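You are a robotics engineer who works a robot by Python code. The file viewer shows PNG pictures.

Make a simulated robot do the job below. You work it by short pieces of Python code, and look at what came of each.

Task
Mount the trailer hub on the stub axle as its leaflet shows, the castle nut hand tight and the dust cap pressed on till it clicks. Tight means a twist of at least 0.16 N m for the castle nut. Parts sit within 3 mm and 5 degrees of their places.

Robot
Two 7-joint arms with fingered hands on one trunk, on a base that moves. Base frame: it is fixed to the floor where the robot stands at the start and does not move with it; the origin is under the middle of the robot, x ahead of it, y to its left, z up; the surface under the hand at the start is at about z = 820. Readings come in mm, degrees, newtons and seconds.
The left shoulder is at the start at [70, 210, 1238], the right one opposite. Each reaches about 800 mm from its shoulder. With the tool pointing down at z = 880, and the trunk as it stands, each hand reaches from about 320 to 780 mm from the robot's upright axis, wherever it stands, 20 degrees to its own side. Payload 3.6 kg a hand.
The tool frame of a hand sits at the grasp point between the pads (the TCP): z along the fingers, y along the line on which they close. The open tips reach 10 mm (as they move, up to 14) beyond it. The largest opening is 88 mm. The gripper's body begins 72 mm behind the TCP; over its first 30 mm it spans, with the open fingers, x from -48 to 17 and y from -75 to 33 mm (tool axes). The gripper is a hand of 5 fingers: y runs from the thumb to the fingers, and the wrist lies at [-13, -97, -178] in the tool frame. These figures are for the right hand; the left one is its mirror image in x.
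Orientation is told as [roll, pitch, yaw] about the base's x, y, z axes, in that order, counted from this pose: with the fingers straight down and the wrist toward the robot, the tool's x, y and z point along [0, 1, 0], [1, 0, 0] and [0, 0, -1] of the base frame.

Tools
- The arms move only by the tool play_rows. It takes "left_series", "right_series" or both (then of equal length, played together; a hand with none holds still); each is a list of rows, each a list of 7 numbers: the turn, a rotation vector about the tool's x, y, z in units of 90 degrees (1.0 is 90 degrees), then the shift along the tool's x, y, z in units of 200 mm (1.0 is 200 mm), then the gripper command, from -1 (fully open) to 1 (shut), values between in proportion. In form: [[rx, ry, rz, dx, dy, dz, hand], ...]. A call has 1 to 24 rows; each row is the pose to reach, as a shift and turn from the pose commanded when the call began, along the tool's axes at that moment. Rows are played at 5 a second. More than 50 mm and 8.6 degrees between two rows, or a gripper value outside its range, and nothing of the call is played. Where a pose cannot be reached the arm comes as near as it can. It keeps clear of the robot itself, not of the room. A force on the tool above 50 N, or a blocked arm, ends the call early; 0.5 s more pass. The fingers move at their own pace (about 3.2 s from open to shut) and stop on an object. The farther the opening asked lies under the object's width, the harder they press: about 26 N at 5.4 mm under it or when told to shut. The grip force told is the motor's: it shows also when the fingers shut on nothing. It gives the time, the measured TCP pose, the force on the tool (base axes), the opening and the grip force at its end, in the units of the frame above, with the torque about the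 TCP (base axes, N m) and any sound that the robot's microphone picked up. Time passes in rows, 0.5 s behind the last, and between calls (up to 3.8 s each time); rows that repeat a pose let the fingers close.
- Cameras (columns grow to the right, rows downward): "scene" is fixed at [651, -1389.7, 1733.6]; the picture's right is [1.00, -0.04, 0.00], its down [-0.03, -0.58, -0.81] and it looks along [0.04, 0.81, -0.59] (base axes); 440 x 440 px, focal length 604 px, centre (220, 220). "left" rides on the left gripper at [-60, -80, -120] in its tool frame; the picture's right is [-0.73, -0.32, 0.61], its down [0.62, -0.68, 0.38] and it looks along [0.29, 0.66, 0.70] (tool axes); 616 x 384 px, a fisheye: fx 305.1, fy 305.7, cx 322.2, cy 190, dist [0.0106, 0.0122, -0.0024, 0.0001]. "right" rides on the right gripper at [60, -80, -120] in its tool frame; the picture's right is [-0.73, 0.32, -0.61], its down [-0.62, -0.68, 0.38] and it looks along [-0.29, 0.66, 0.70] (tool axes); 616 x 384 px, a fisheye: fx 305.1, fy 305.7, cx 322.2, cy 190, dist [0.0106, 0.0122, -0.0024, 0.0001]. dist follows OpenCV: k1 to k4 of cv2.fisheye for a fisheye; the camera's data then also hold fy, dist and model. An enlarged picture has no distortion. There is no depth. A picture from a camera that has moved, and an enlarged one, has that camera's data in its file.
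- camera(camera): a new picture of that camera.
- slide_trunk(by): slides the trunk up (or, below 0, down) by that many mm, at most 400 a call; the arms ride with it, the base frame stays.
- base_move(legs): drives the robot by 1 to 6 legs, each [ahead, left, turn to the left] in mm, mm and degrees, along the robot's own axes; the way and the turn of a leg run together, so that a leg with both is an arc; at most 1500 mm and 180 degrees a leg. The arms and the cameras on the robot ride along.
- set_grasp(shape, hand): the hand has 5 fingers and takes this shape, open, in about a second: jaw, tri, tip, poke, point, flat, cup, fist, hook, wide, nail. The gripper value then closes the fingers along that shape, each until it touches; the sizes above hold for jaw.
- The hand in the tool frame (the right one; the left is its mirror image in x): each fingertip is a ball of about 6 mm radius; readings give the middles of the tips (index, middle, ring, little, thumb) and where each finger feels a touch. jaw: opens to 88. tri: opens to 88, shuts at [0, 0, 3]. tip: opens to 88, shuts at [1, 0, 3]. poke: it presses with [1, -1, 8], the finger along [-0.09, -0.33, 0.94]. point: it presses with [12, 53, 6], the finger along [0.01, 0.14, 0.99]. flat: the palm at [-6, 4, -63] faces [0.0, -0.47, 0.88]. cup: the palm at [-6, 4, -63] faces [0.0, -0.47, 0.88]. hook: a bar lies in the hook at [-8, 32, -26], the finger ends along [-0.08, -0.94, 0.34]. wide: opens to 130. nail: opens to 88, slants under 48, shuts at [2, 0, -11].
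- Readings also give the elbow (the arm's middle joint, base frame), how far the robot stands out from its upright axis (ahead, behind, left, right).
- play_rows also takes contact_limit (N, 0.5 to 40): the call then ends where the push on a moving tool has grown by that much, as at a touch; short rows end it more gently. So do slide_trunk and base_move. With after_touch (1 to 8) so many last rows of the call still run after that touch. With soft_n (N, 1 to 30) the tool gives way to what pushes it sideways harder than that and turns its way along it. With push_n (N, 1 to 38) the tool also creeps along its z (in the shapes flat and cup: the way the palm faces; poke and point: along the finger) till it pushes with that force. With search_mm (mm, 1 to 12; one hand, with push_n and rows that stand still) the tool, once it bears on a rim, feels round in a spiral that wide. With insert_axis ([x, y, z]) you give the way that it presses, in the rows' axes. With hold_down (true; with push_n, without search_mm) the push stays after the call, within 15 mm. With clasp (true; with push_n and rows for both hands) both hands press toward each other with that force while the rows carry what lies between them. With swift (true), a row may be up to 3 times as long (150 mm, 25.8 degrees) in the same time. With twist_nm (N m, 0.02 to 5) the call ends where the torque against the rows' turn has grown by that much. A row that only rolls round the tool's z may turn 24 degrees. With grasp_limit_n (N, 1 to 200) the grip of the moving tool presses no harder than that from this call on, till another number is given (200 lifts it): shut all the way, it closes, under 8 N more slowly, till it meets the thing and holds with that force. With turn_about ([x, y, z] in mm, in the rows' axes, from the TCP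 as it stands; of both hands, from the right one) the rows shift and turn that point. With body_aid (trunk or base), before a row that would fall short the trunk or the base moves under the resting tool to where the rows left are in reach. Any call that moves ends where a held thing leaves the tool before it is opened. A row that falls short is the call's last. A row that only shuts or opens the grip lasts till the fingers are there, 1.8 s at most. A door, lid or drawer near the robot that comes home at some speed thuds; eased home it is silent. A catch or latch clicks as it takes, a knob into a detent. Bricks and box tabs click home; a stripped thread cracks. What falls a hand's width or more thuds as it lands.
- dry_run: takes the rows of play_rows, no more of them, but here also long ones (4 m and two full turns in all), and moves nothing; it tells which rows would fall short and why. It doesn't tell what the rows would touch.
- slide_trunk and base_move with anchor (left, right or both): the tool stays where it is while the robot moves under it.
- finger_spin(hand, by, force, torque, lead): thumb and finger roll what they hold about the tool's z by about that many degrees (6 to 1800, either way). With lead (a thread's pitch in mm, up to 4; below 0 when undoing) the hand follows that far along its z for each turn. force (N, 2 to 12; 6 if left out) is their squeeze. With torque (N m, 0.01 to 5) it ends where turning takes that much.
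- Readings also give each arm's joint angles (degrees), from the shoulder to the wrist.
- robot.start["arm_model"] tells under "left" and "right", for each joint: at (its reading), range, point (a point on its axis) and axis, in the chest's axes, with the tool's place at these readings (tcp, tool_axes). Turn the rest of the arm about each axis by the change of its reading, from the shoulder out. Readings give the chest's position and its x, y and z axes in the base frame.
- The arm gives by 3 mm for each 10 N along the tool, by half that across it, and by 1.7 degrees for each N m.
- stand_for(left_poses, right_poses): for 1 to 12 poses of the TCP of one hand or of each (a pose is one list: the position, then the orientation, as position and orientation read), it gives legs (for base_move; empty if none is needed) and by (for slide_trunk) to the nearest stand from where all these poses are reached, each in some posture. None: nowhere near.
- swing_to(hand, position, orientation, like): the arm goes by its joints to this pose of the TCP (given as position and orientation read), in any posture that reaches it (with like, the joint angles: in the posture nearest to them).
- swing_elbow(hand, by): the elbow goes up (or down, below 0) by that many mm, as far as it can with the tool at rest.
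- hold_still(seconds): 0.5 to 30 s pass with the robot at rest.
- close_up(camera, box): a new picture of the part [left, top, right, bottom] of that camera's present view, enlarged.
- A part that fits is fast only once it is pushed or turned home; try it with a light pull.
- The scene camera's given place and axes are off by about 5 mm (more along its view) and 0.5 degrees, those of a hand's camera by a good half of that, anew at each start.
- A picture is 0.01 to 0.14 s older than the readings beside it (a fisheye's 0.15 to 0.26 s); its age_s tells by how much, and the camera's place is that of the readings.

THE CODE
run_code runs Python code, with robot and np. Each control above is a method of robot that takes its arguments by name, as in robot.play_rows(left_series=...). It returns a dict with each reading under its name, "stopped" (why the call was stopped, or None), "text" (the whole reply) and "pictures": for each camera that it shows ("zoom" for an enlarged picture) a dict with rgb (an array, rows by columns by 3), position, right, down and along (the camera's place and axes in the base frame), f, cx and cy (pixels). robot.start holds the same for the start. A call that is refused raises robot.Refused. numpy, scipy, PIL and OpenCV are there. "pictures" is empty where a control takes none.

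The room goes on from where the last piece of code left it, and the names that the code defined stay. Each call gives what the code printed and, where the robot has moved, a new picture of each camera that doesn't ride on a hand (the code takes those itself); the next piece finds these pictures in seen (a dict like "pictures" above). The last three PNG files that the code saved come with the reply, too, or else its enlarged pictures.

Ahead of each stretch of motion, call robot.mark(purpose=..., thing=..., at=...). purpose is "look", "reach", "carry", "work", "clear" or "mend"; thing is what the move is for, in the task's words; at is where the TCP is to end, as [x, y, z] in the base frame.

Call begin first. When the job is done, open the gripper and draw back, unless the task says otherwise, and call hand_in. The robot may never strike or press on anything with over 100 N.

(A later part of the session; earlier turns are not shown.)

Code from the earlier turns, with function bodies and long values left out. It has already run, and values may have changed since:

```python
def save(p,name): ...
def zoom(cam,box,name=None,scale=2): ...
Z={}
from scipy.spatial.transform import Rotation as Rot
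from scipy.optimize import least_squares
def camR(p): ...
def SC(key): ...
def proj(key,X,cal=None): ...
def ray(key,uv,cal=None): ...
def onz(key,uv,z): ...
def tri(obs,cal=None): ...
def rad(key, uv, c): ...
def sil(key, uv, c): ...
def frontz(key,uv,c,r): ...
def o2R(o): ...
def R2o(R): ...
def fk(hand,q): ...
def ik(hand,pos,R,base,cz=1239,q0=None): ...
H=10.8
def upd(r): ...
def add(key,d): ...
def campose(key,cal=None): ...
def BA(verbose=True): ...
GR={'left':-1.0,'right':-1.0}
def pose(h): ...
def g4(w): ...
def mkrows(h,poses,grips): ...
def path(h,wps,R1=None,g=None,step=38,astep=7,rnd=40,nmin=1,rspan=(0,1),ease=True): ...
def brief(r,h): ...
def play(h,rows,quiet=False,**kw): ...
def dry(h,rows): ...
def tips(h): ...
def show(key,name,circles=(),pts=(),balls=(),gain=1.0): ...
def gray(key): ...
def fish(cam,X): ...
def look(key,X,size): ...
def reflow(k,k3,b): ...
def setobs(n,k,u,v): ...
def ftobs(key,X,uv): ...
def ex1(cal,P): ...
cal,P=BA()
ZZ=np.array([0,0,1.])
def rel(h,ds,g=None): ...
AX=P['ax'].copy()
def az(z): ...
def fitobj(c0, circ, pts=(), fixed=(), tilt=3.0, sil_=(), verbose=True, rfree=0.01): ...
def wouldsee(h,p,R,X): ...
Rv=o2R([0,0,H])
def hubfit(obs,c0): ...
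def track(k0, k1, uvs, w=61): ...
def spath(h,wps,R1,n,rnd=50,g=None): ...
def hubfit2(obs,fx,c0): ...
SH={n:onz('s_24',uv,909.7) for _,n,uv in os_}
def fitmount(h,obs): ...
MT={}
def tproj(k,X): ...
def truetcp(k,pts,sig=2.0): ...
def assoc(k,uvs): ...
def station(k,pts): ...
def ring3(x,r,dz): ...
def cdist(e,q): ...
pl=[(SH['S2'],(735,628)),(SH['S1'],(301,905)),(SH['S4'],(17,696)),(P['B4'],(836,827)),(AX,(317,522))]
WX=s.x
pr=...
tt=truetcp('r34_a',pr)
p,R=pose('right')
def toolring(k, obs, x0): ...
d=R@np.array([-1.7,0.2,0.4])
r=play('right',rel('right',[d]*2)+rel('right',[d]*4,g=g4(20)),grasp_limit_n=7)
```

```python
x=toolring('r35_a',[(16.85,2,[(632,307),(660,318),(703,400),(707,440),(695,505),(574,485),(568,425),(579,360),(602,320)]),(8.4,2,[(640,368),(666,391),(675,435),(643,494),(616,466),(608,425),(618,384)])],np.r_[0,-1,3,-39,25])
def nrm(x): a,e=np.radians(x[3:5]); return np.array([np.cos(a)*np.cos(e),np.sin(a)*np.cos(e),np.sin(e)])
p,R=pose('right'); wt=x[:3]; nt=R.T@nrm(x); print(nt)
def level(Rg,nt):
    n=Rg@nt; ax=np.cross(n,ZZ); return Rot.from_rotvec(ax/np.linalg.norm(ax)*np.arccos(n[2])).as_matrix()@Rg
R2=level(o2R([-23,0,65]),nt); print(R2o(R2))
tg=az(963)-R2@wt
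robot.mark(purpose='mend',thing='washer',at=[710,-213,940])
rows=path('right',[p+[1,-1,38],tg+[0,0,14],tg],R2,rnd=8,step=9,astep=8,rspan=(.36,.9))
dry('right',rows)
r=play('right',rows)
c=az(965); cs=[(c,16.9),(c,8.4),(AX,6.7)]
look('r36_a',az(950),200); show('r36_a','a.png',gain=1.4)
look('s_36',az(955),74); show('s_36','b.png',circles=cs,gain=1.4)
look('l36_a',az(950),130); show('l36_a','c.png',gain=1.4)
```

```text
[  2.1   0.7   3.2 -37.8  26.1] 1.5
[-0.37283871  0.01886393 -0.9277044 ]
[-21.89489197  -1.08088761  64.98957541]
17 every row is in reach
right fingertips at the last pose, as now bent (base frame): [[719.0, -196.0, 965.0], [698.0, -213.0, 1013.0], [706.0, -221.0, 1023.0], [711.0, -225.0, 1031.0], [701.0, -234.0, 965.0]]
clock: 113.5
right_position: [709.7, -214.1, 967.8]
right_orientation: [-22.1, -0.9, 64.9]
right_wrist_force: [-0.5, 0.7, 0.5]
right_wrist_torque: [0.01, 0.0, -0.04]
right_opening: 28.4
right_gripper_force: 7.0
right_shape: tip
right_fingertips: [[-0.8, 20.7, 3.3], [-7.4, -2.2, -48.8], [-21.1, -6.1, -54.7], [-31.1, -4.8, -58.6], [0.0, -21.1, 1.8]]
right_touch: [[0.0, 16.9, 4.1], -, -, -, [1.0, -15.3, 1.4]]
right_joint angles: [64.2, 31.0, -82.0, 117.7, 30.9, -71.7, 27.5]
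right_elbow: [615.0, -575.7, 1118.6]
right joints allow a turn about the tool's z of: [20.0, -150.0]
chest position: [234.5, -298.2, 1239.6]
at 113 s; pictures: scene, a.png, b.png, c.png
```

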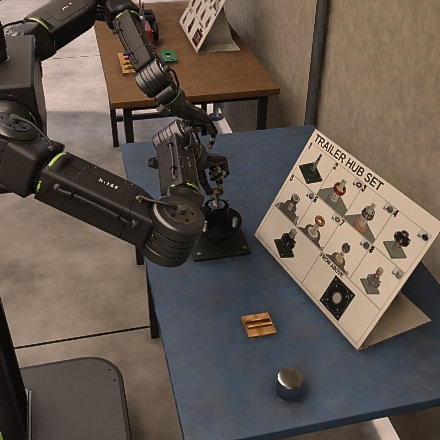

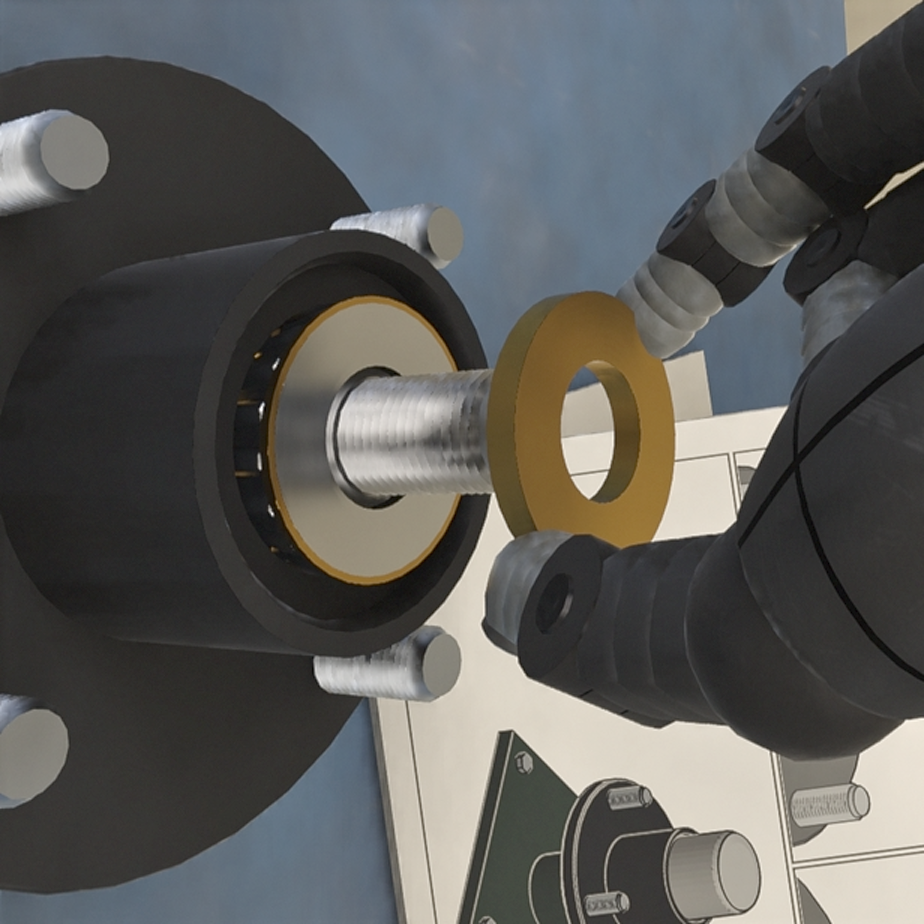

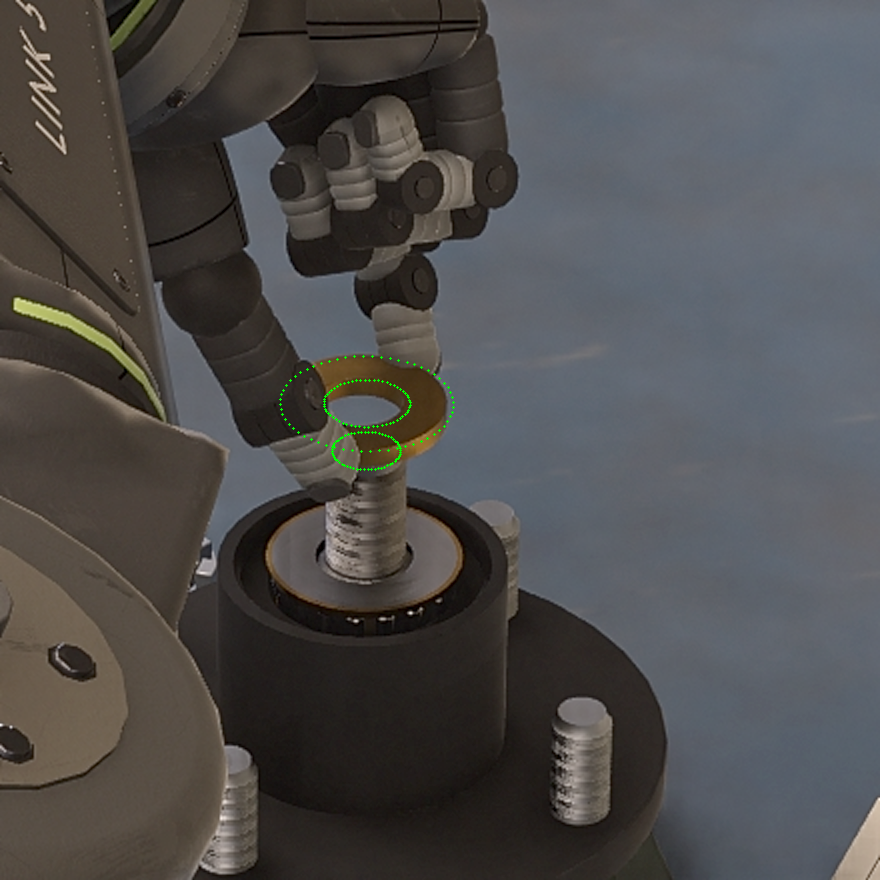

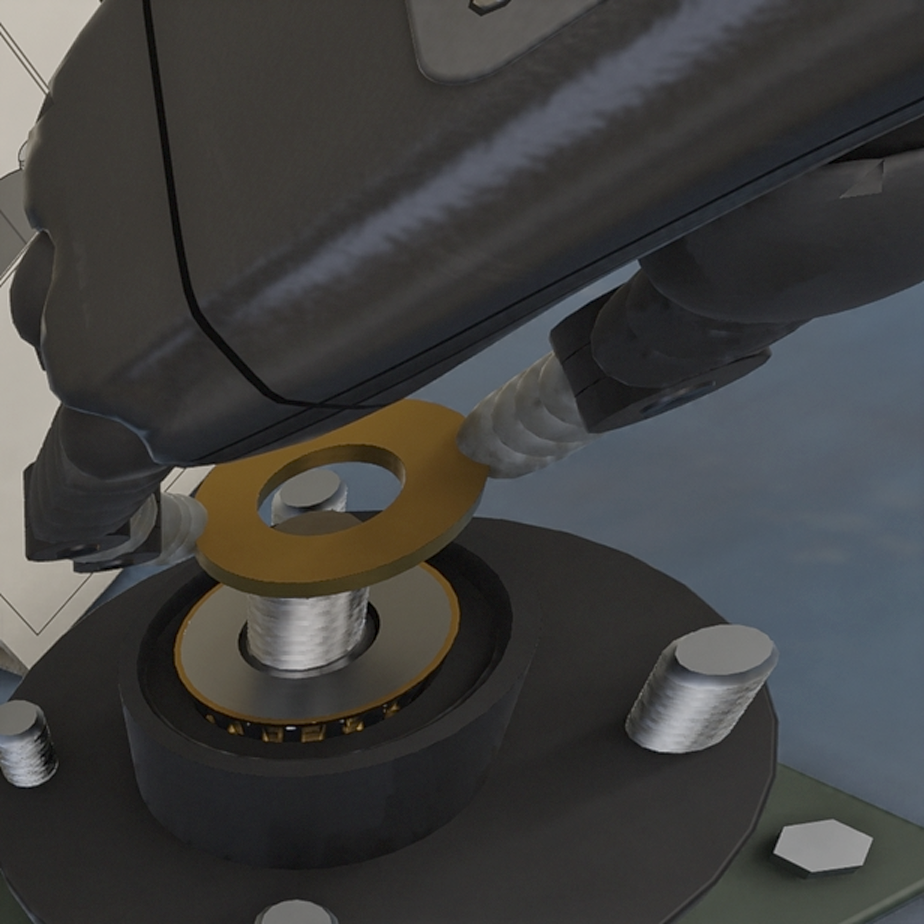

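```python
circ=[('r36_a',8.4,0,[(598,360),(625,378),(639,420),(636,465),(620,495),(602,503),(578,487),(562,450),(561,410),(574,374)]),
('r36_a',16.85,0,[(592,291),(556,305),(528,350),(515,420),(520,480),(535,522),(671,390),(675,440),(667,500)]),
('l36_a',8.4,0,[(355,444),(395,455),(405,478),(385,510),(310,535),(270,526),(258,505),(273,475),(312,452)]),
('l36_a',16.85,0,[(415,399),(460,414),(485,485),(440,537),(370,571),(290,583),(225,569),(196,540)]),
('s_36',8.4,0,[(405,405),(362,381),(362,428),(393,389),(393,421)]),('s_36',16.85,0,[(447,405),(360,356),(430,434),(390,449)])]
pts=assoc('r36_a',[(74,151),(445,233),(441,663),(33,752)])+assoc('l36_a',[(725,650),(311,488),(824,844)])
fixed=[('r36_a',19.1,928.5,[(370,296),(320,320),(285,375),(273,440),(285,510),(320,562),(372,585),(425,560),(460,497),(420,316),(455,365)]),('l36_a',19.1,928.5,[(175,652),(205,703),(290,724),(380,706),(439,660),(460,612),(440,573)]),
('l36_a',6.7,AX[2],[(280,522),(320,511),(355,516)])]
c=fitobj(az(965),circ,pts=pts,fixed=fixed,rfree=.2,tilt=10)
print([sil('r36_a',uv,AX) for uv in [(420,374),(480,369),(420,493),(480,492)]],[sil('l36_a',uv,AX) for uv in [(248,605),(368,600)]],[sil('s_36',uv,AX) for uv in [(326,520),(406,520)]])
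```

```text
r36_a S1 [10. -5.]; r36_a S4 [10. -1.]; r36_a S3 [10.  2.]; r36_a S2 [ 5. -0.]; 
l36_a S2 [-18.  -3.]; l36_a S3 [-12.  -3.]; l36_a B4 [-8. -5.]; 
centre [ 708.61 -214.33  965.75] off axle [-0.88 -1.1 ] sd [0.12 0.1  0.11 0.37 0.38] tilt [ 0.5 -1.3] rms 0.97 {(8.4, 0): np.float64(-0.02), (16.85, 0): np.float64(-0.03)}
#l36 true-read [ 2.6 -0.1 -0.6] [0.01 0.23 0.02]
#r36 true-read [-0.1 -0.9  1.6] [ 0.73 -0.15 -0.16]
[(np.float64(8.11), np.float64(936.6)), (np.float64(8.0), np.float64(946.9)), (np.float64(7.56), np.float64(935.8)), (np.float64(7.67), np.float64(946.0))] [(np.float64(8.26), np.float64(939.6)), (np.float64(7.54), np.float64(936.6))] [(np.float64(7.9), np.float64(937.5)), (np.float64(7.89), np.float64(937.7))]
at 113 s; pictures: none, as the robot has not moved
```

```python
r=play('right',rel('right',[[.7,.9,-2],[1,1.3,-4.5],[1,1.3,-6.2],[1,1.3,-6.7]]),quiet=True); print(r['right_position'],r['right_wrist_force'],r['right_opening'])
c=az(959); cs=[(c,16.9),(c,8.4)]
look('r37_a',az(950),200); show('r37_a','a.png',gain=1.4)
look('s_37',az(955),74); show('s_37','b.png',circles=cs,gain=1.4)
look('l37_a',az(950),130); show('l37_a','c.png',gain=1.4)
```

```text
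[709.2, -213.7, 960.3] [0.3, -0.6, -0.7] 27.6
at 115 s; pictures: scene, a.png, b.png, c.png
```

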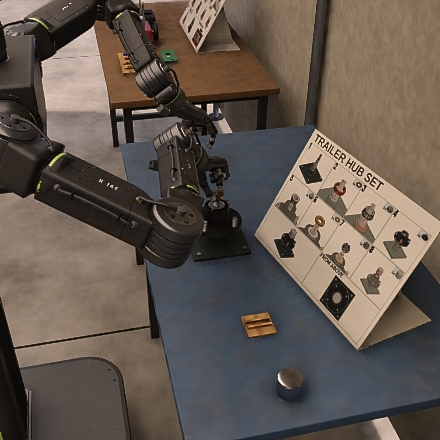

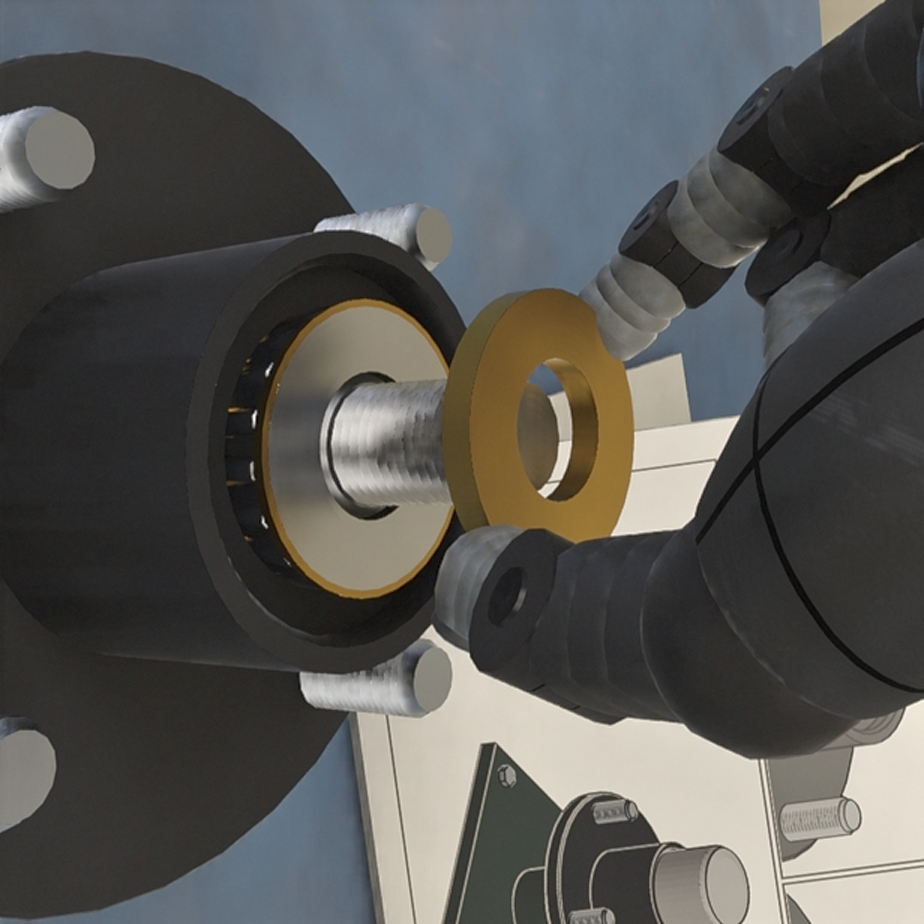

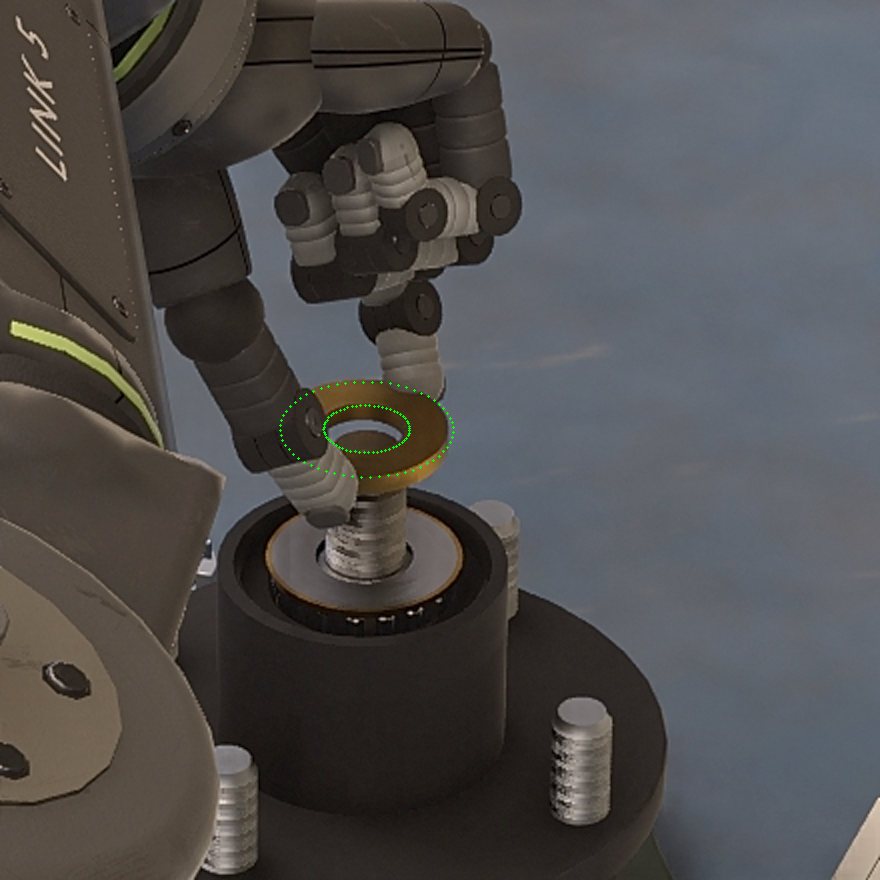

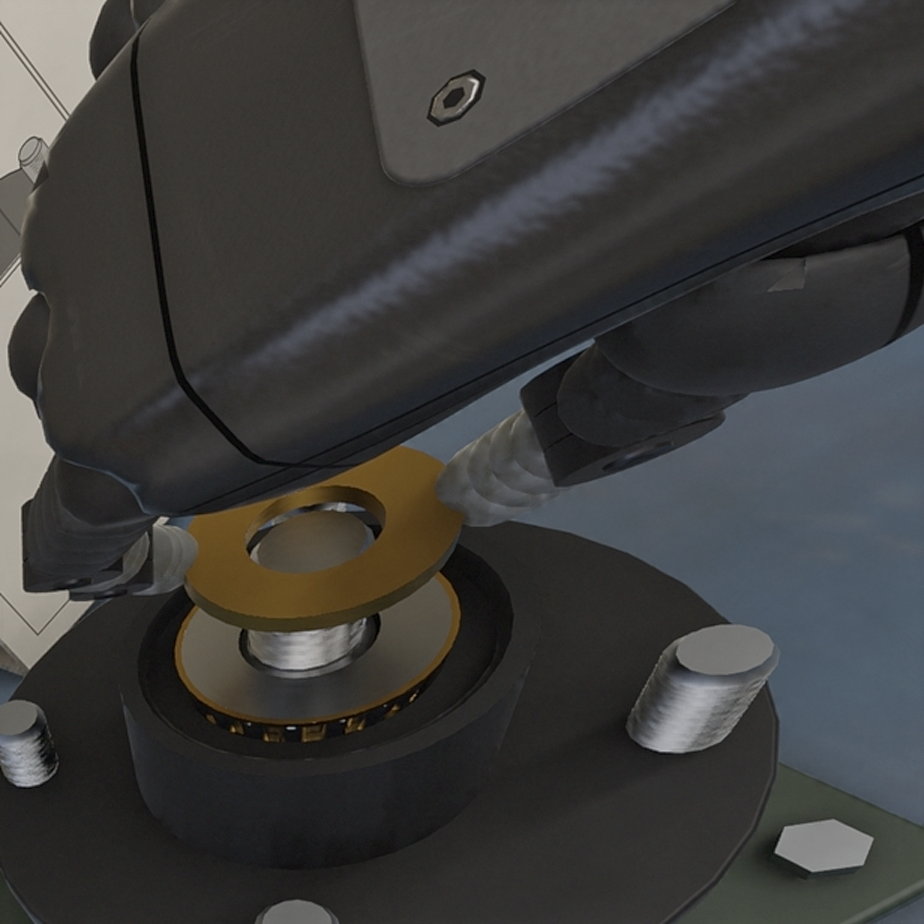

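```python
circ=[('r37_a',8.4,0,[(556,357),(583,375),(598,418),(595,463),(578,493),(559,502),(535,485),(519,448),(518,408),(531,372)]),
('r37_a',16.85,0,[(549,287),(512,302),(484,347),(470,418),(475,478),(490,522),(630,390),(634,440),(625,500)]),
('l37_a',8.4,0,[(336,485),(375,495),(385,517),(366,549),(295,573),(258,564),(246,544),(260,515),(298,492)]),
('l37_a',16.85,0,[(410,447),(440,459),(461,527),(420,575),(350,608),(280,618),(215,605),(186,577)]),
('s_37',8.4,0,[(407,430),(365,406),(365,453)]),('s_37',16.85,0,[(450,430),(360,381),(430,461),(390,475)])]
pts=assoc('r37_a',[(59,150),(433,236),(432,680)])+assoc('l37_a',[(725,650),(825,844)])
fixed=[('r37_a',19.1,928.5,[(362,299),(310,322),(274,380),(261,450),(274,520),(310,574),(360,599),(412,576),(450,515),(412,317),(445,358)]),('l37_a',19.1,928.5,[(175,652),(205,703),(290,724),(380,706),(440,660),(461,612),(442,575)]),
('l37_a',6.7,AX[2],[(256,553),(280,523),(325,511),(358,516),(374,535)]),('r37_a',6.7,AX[2],[(528,381),(549,400),(559,435),(554,466),(540,488)])]
c=fitobj(az(959),circ,pts=pts,fixed=fixed,rfree=.2,tilt=10)
c=fitobj(az(959),circ,pts=pts[-1:],fixed=fixed,rfree=.2,tilt=10)
print([sil('r37_a',uv,AX) for uv in [(420,381),(420,504)]],[sil('l37_a',uv,AX) for uv in [(248,640),(366,625)]])
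```

```text
r37_a S1 [ 7. -8.]; r37_a S4 [ 6. -6.]; r37_a S3 [ 6. -7.]; 
l37_a S2 [-18.  -3.]; l37_a B4 [-9. -6.]; 
centre [ 709.   -212.54  958.71] off axle [-0.49  0.69] sd [0.11 0.08 0.1  0.38 0.38] tilt [ 0.9 -1.1] rms 1.01 {(8.4, 0): np.float64(-0.02), (16.85, 0): np.float64(0.03)}
#l37 true-read [ 3.9 -0.1 -0.4] [ 0.06  0.34 -0.3 ]
#r37 true-read [ 0.7 -0.   0.5] [0.58 0.23 0.27]
centre [ 708.97 -212.58  958.67] off axle [-0.52  0.65] sd [0.11 0.08 0.11 0.39 0.4 ] tilt [ 0.5 -0.8] rms 0.7 {(8.4, 0): np.float64(-0.02), (16.85, 0): np.float64(0.01)}
#l37 true-read [ 3.2 -0.1 -0.2] [ 0.01  0.33 -0.09]
#r37 true-read [ 1.4  0.2 -0.1] [0.11 0.22 0.  ]
[(np.float64(7.67), np.float64(937.4)), (np.float64(7.79), np.float64(937.0))] [(np.float64(8.3), np.float64(929.1)), (np.float64(7.72), np.float64(929.8))]
at 115 s; pictures: none, as the robot has not moved
```

```python
r=play('right',rel('right',[[.5,-.5,0],[.55,-.55,-.6],[.55,-.55,-1.6],[.55,-.55,-2.7],[.55,-.55,-3.8]]),quiet=True); print(r['right_position'],r['right_wrist_force'],r['right_opening'])
c=az(955); cs=[(c,16.9),(c,8.4)]
look('r38_a',az(950),200); show('r38_a','a.png',gain=1.4)
look('s_38',az(955),74); show('s_38','b.png',circles=cs,gain=1.4)
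look('l38_a',az(950),130); show('l38_a','c.png',gain=1.4)
```

```text
[710.2, -212.7, 957.7] [0.5, 0.2, -0.3] 27.1
at 116 s; pictures: scene, a.png, b.png, c.png
```

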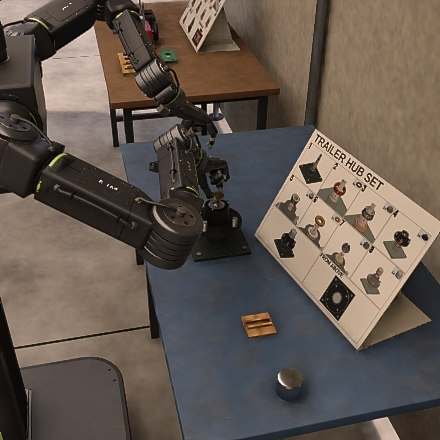

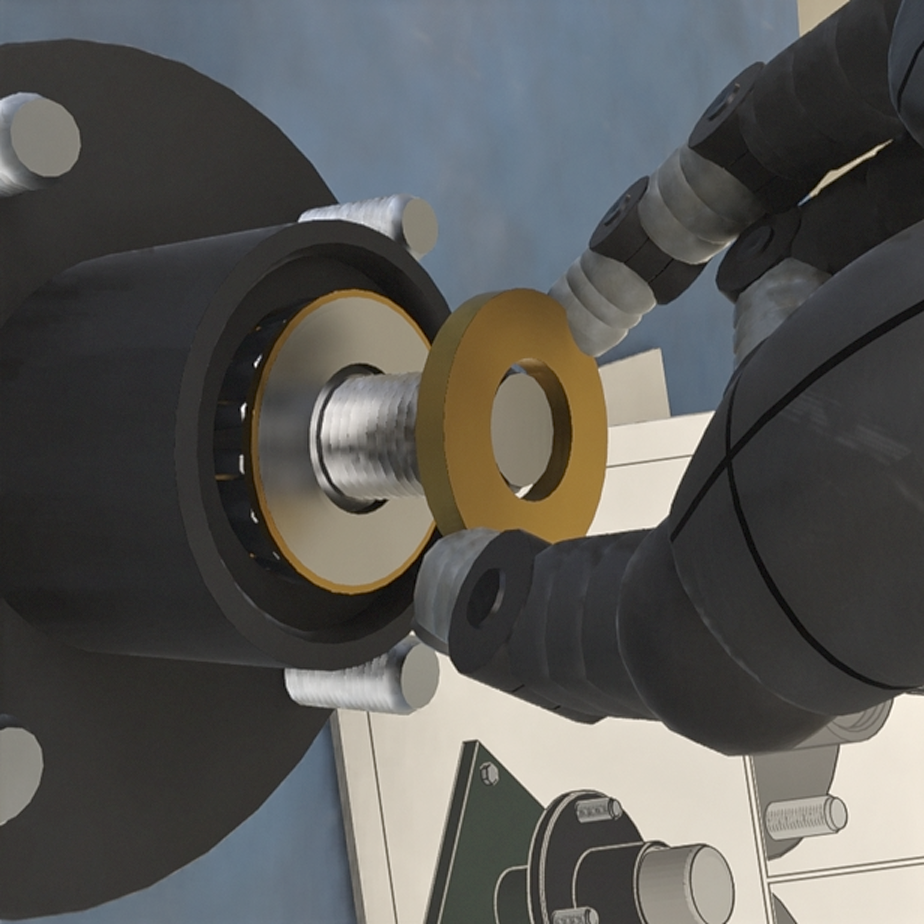

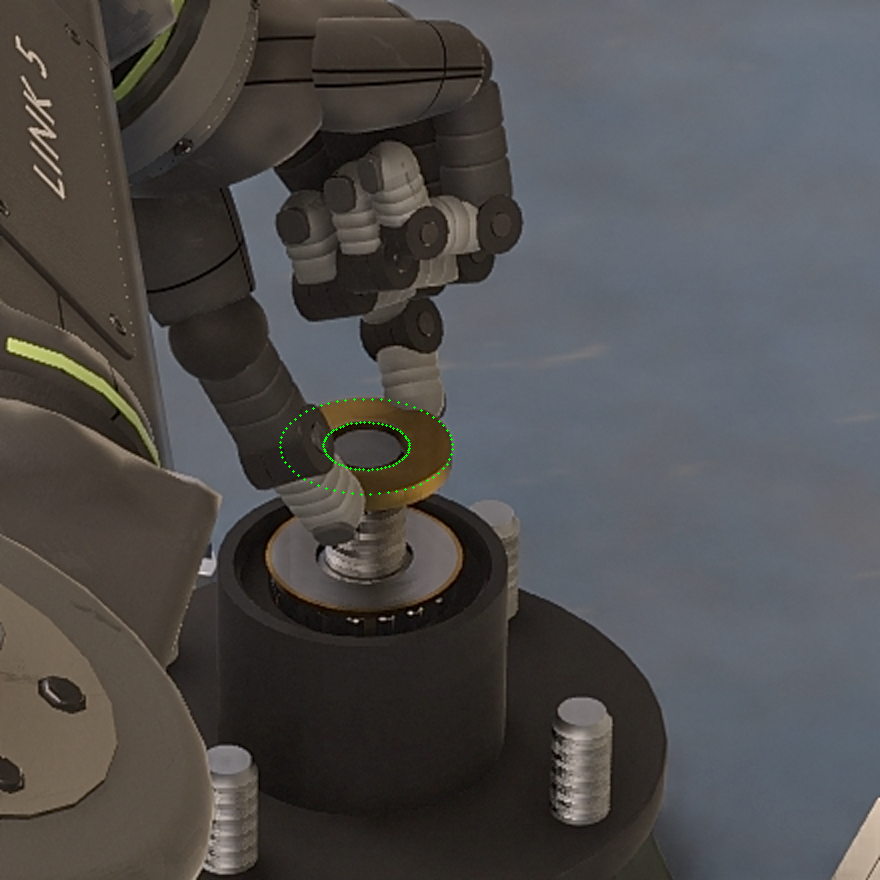

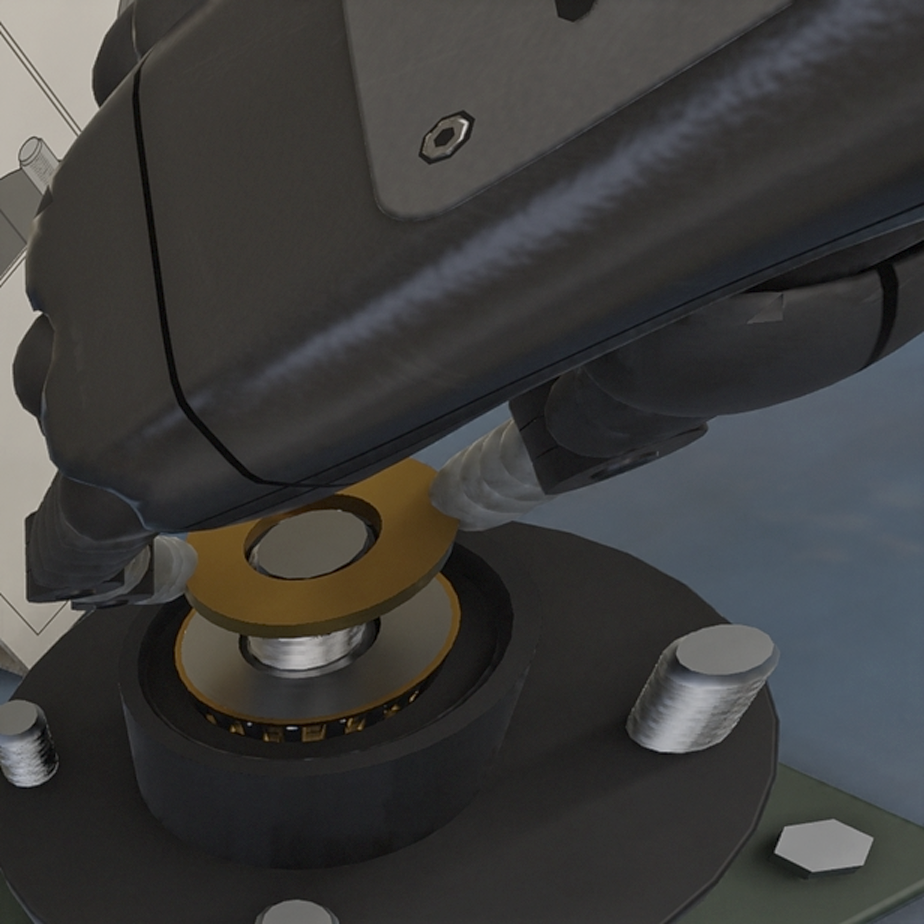

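```python
r=play('right',rel('right',[[0,0,-z] for z in (1,2.2,3.4,4.4)]),quiet=True); print(r['right_position'],r['right_wrist_force'],r['right_opening'])
c=az(950.6); cs=[(c,16.9),(c,8.4)]
look('r39_a',az(950),200); show('r39_a','a.png',gain=1.4)
look('s_39',az(955),74); show('s_39','b.png',circles=cs,gain=1.4)
```

```text
[711.5, -213.4, 953.4] [-0.3, 0.2, -0.7] 27.1
at 117 s; pictures: scene, a.png, b.png
```

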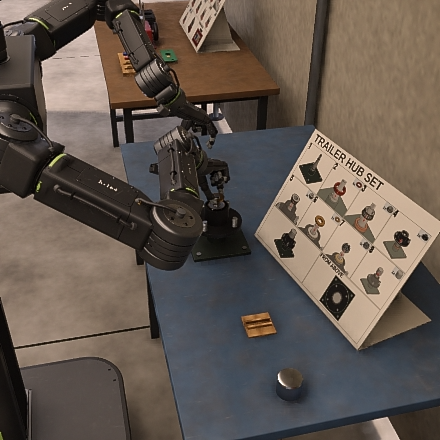

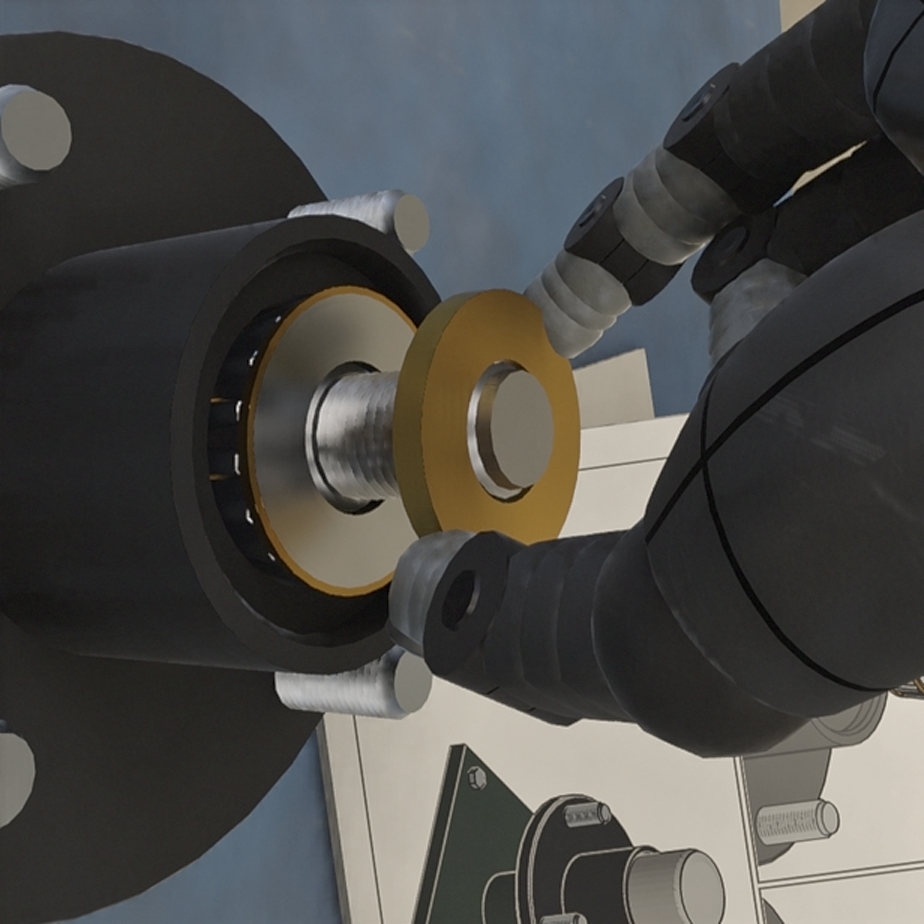

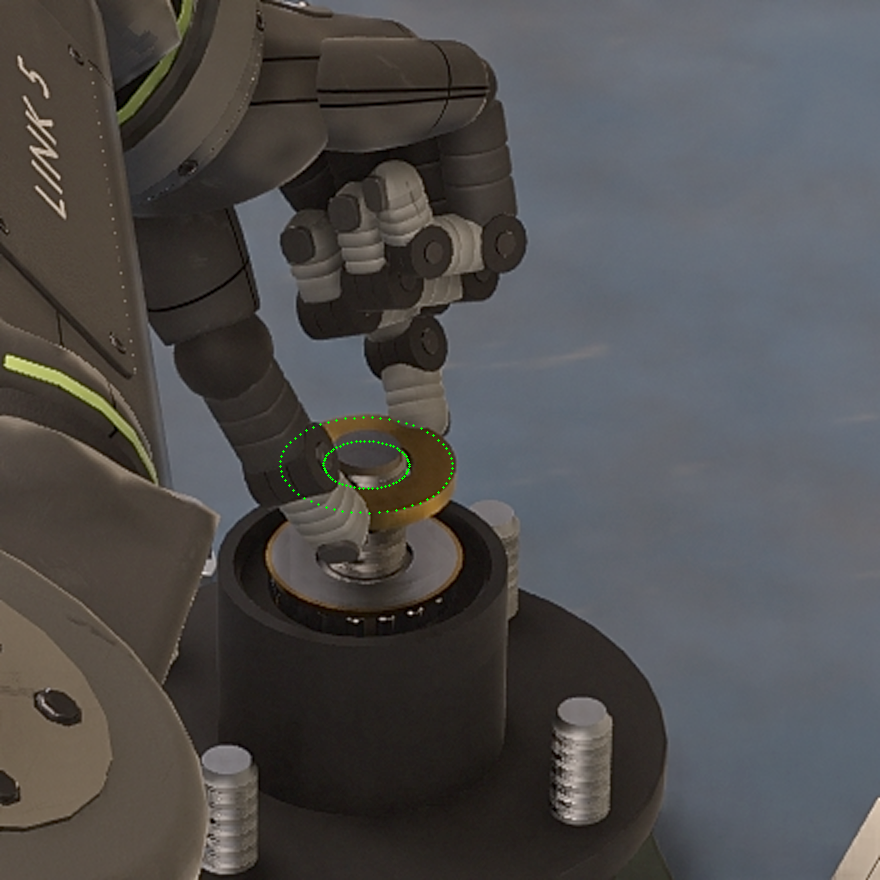

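```python
robot.mark(purpose='carry',thing='washer',at=[711,-213,939])
r=play('right',rel('right',[[-.5,.1,-z] for z in (2,5,8,11,13,14)]),quiet=True,contact_limit=3.5); print(r['right_position'],r['right_wrist_force'],r['right_opening'],r['stopped'])
robot.mark(purpose='clear',thing='washer',at=[711,-213,940])
r=play('right',rel('right',[[0,0,0]]*3,g=g4(43)),quiet=True); print(r['right_position'],r['right_wrist_force'],r['right_opening'],r['stopped'])
c=az(932.5); cs=[(c,16.9),(c,8.4)]
look('r40_a',az(940),200); show('r40_a','a.png',gain=1.4)
look('s_40',az(945),74); show('s_40','b.png',circles=cs,gain=1.4)
```

```text
[710.9, -213.6, 938.4] [0.3, 0.4, -0.4] 27.1 None
[710.8, -213.5, 938.4] [-0.6, 0.3, 0.1] 42.6 None
at 120 s; pictures: scene, a.png, b.png
```

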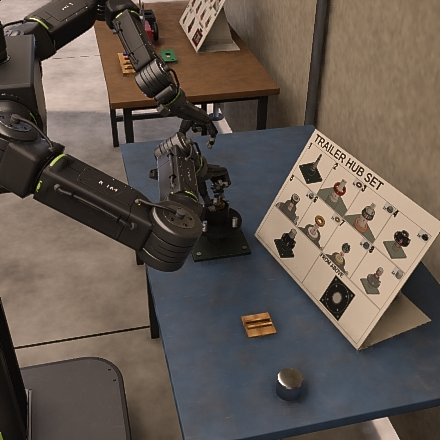

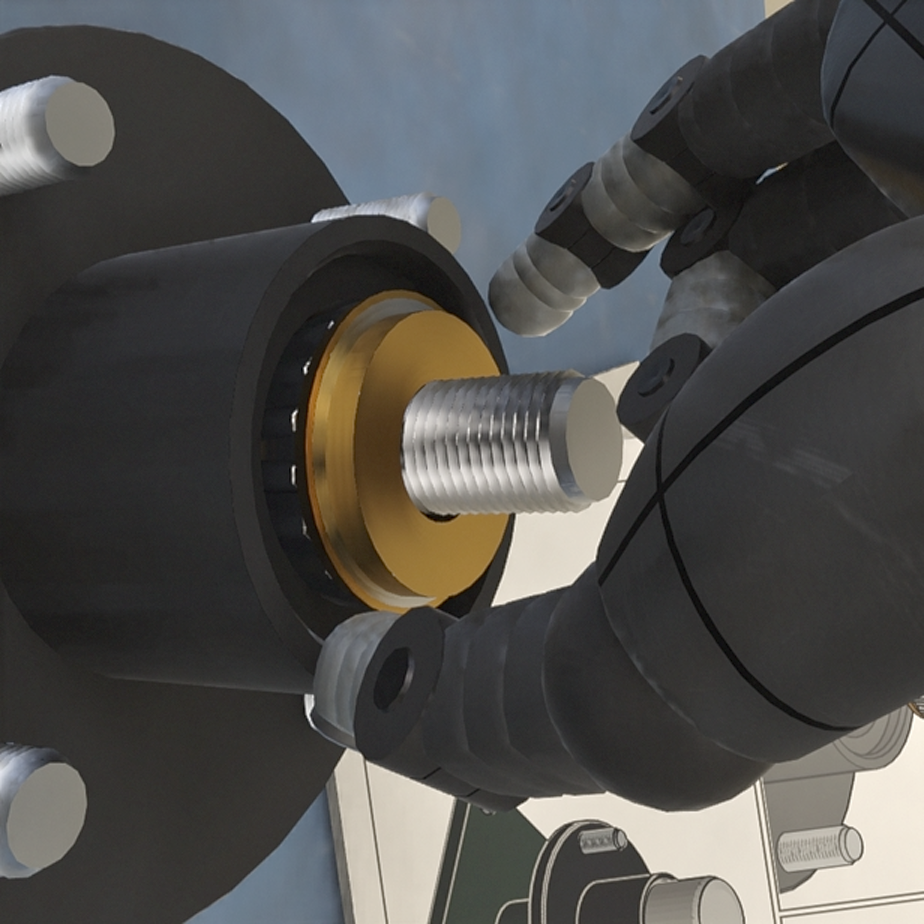

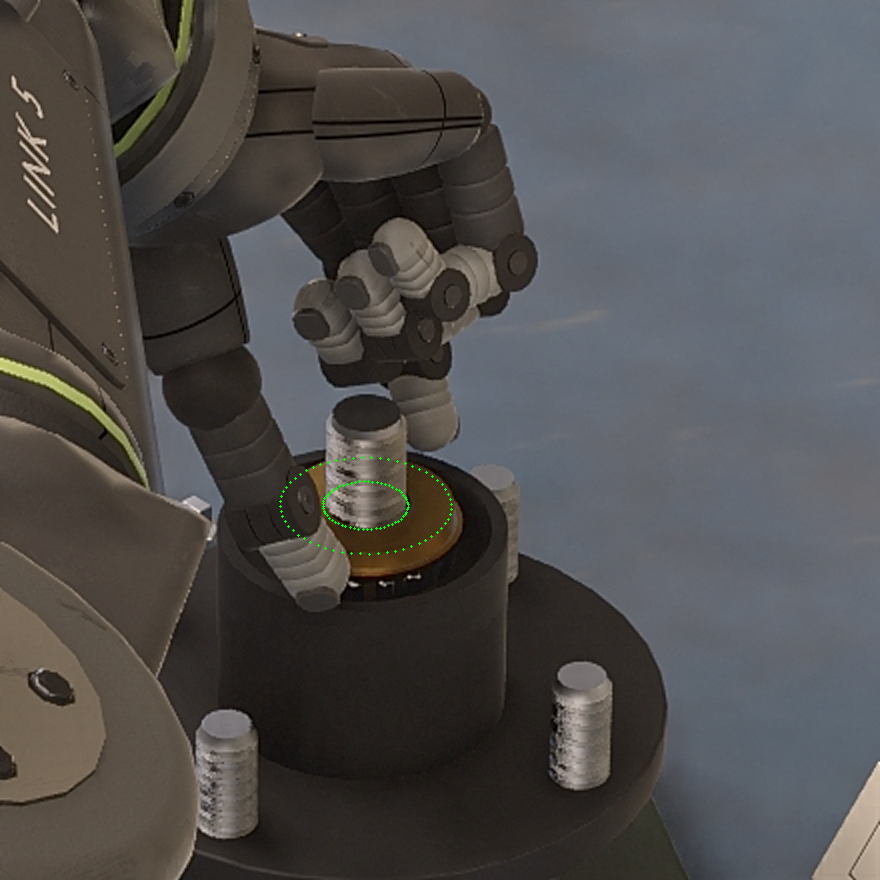

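```python
station('r40_a',[(SH['S1'],(79,124)),(SH['S2'],(46,815)),(AX,(594,439)),(SH['S4'],(443,227))])
t,_=campose('r40_a'); dd=(t-AX)[:2]; a0=np.arctan2(dd[1],dd[0]); g=gray('r40_a').astype(float)
from scipy.ndimage import map_coordinates
zs=np.linspace(934,951,341); ps=np.linspace(1,2.5,151); S=0
for a in a0+np.radians([-40,-20,0,20,40]):
    q=proj('r40_a',np.c_[AX[0]+7.9*np.cos(a)+0*zs,AX[1]+7.9*np.sin(a)+0*zs,zs]); v=map_coordinates(g,[q[:,1],q[:,0]]); v-=v.mean()
    S=S+np.abs(np.exp(2j*np.pi*zs[None]/ps[:,None])@v)
print('pitch',ps[np.argmax(S)])
Rr=o2R([30,0,H+10]); pr_=np.array([705,-450,930.]); print(wouldsee('right',pr_,Rr,az(975)))
robot.mark(purpose='clear',thing='washer',at=pr_.tolist())
p,R=pose('right')
rows=path('right',[p+[-6,0,62],[700,-330,1000],pr_],Rr,g=g4(66),rnd=35,rspan=(.18,1))
dry('right',rows)
r=play('right',rows,quiet=True); print(r['right_position'],r['right_joint angles'],r['stopped'])
robot.mark(purpose='reach',thing='castle nut',at=[671,-77,830])
r=upd(robot.set_grasp(shape='tip',hand='left')); GR['left']=-1.
rows=path('left',[[671,-77.5,900],[671,-77.5,858]],Rv,g=g4(42),step=30)
dry('left',rows)
r=play('left',rows)
c=P['nut']
look('l41_a',c+[0,0,10],170); show('l41_a','a.png',gain=1.4)
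look('s_41',c+[0,0,20],74); show('s_41','b.png',balls=[(t,6) for t in tips('left')[[0,4]]],gain=1.4)
```

```text
#r40 [ 0.53 -0.75 -0.67  0.29  0.1   0.49] [-1.4 -0.9  0.7 -1.5  0.8  2.8 -0.1 -0.3]
pitch 1.47
[122.  33.]
14 every row is in reach
right fingertips at the last pose, as now bent (base frame): [[729.0, -439.0, 927.0], [711.0, -476.0, 962.0], [714.0, -491.0, 961.0], [718.0, -502.0, 961.0], [678.0, -459.0, 928.0]]
[704.1, -451.9, 930.0] [46.4, 80.5, -74.3, 118.6, 74.6, -23.6, 37.6] None
7 every row is in reach
left fingertips at the last pose, as now bent (base frame): [[719.0, -69.0, 857.0], [666.0, -72.0, 896.0], [661.0, -59.0, 904.0], [658.0, -49.0, 910.0], [622.0, -88.0, 857.0]]
clock: 127.2
left_position: [671.3, -78.6, 858.0]
left_orientation: [0.0, -0.1, 10.6]
left_wrist_force: [0.5, 0.4, -0.6]
left_wrist_torque: [0.01, -0.02, -0.04]
left_opening: 41.6
left_gripper_force: 0.0
left_shape: tip
left_fingertips: [[0.1, 25.7, 2.8], [7.6, -3.0, -38.9], [21.5, -6.2, -45.4], [30.4, -6.5, -52.1], [0.3, -28.3, 3.0]]
left_joint angles: [86.2, 38.1, -126.4, 114.9, 24.7, -60.7, 107.2]
left_elbow: [477.9, 136.2, 1205.5]
left joints allow a turn about the tool's z of: [50.0, -100.0]
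chest position: [234.5, -299.5, 1239.5]
at 127 s; pictures: scene, a.png, b.png
```

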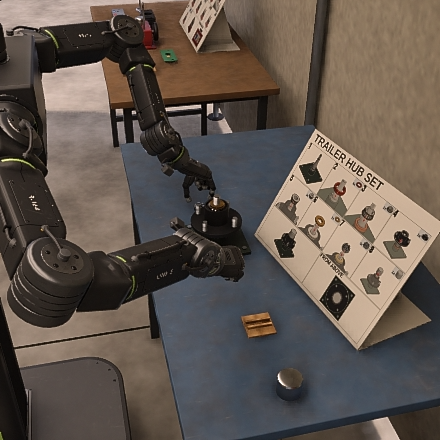

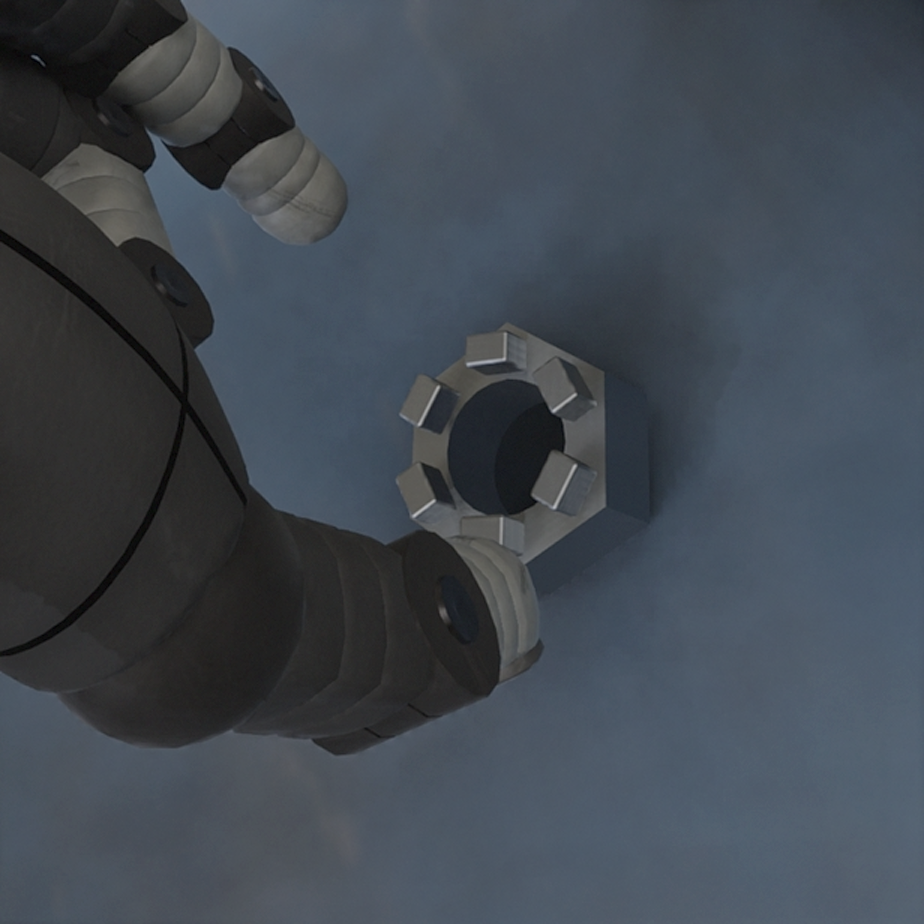

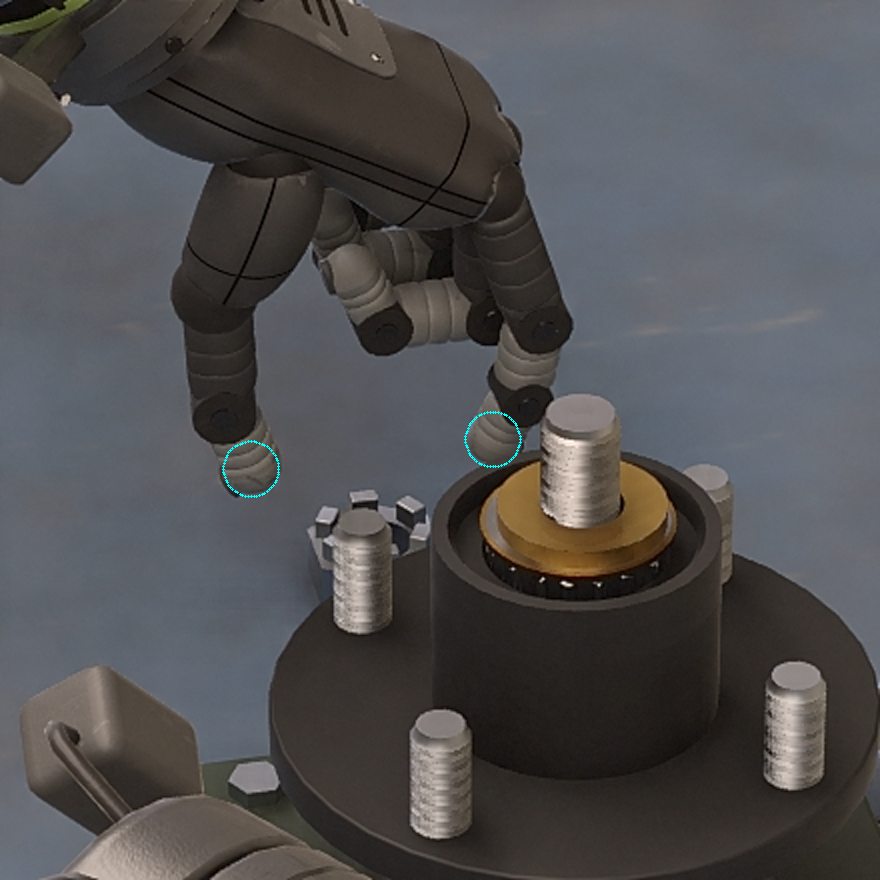

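```python
def ton(k,uv,z):
    p,R=Z[k]['tool']; t,Rm=MT[k[0]]; q=Z[k]; d=R@Rm@np.array([(uv[0]/1.5-q['cx'])/q['f'],(uv[1]/1.5-q['cy'])/q['f'],1]); o=p+R@t; return o+d*(z-o[2])/d[2]
k='l41_a'; p,R=Z[k]['tool']
top=[(508,323),(604,372),(607,504),(526,564)]; bot={1:(647,392),2:(649,520)}; cr={0:(486,349),1:(556,381),2:(552,480),4:(417,491),5:(420,400)}
def hexp(c,a,i,r,z): return np.array([c[0]+r*np.cos(np.radians(a-60*i)),c[1]+r*np.sin(np.radians(a-60*i)),z])
def f(x):
    c=x[:2]; a,rc,zt,zb_,rk=x[2:7]; r=[]
    for i,uv in enumerate(top): r.append(tproj(k,R.T@(hexp(c,a,i,rc,zt)-p))[0]-uv)
    for i,uv in bot.items(): r.append(tproj(k,R.T@(hexp(c,a,i,rc,zb_)-p))[0]-uv)
    for i,uv in cr.items(): r.append(tproj(k,R.T@(hexp(c,a,i,rk,836.1)-p))[0]-uv)
    return np.concatenate(r)
s=least_squares(f,[670,-77,-19,13.9,832,820,10]); print(s.x.round(2),np.abs(s.fun).max()); NX=s.x
print([np.linalg.norm(ton(k,uv,NX[4])[:2]-NX[:2]).round(2) for uv in [(447,455),(500,513),(566,440),(510,379)]])
dry('left',mkrows('left',[(np.array([671,-77,830.]),Rv),(np.array([690,-130,990.]),Rv),(az(963),Rv),(az(963),o2R([0,0,H-60])),(az(963),o2R([0,0,H-90])),(az(963),o2R([0,0,H-120]))],[0]*6))
```

```text
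[668.05 -80.14 -16.97  14.29 830.07 820.02  10.55] 12.167548819065814
[np.float64(9.23), np.float64(7.7), np.float64(7.09), np.float64(8.22)]
6 every row is in reach
left fingertips at the last pose, as now bent (base frame): [[701.0, -238.0, 961.0], [718.0, -213.0, 1003.0], [731.0, -214.0, 1010.0], [741.0, -216.0, 1016.0], [719.0, -186.0, 961.0]]
at 127 s; pictures: scene
```

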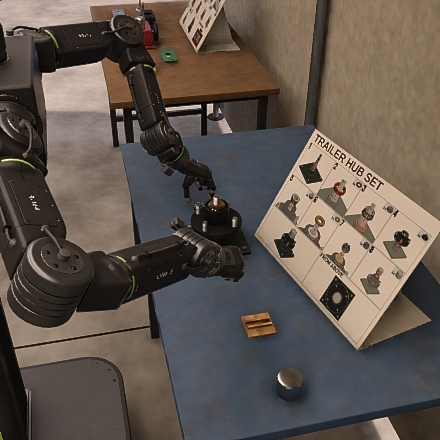

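```python
print(s.fun.reshape(-1,2).round(1))
for uv in top: print(ton(k,uv,832).round(1))
for uv in bot.values(): print(ton(k,uv,820).round(1))
for uv in cr.values(): print(ton(k,uv,836).round(1))
for uv in [(447,455),(500,513),(566,440),(510,379)]: print(ton(k,uv,832).round(1))
```

```text
[[  3.8   7. ]
 [  1.1   1.5]
 [  2.8  -4.6]
 [-12.2   8.8]
 [ -1.9   2.7]
 [  2.1  -3.8]
 [ -0.6  -2.4]
 [ -1.6  -0.9]
 [  4.5  -5.9]
 [  1.7  -1.9]
 [  0.4   0.2]]
[681.7 -85.  832. ]
[670.6 -94.8 832. ]
[656.5 -90.2 832. ]
[654.1 -78.7 832. ]
[671.5 -94.4 820. ]
[657.3 -89.5 820. ]
[677.9 -83.2 836. ]
[670.3 -90.5 836. ]
[660.  -86.6 836. ]
[665.6 -69.5 836. ]
[675.9 -72.8 836. ]
[669.9 -72.4 832. ]
[660.6 -77.2 832. ]
[665.2 -87.8 832. ]
[675.  -83.2 832. ]
at 127 s; pictures: none, as the robot has not moved
```

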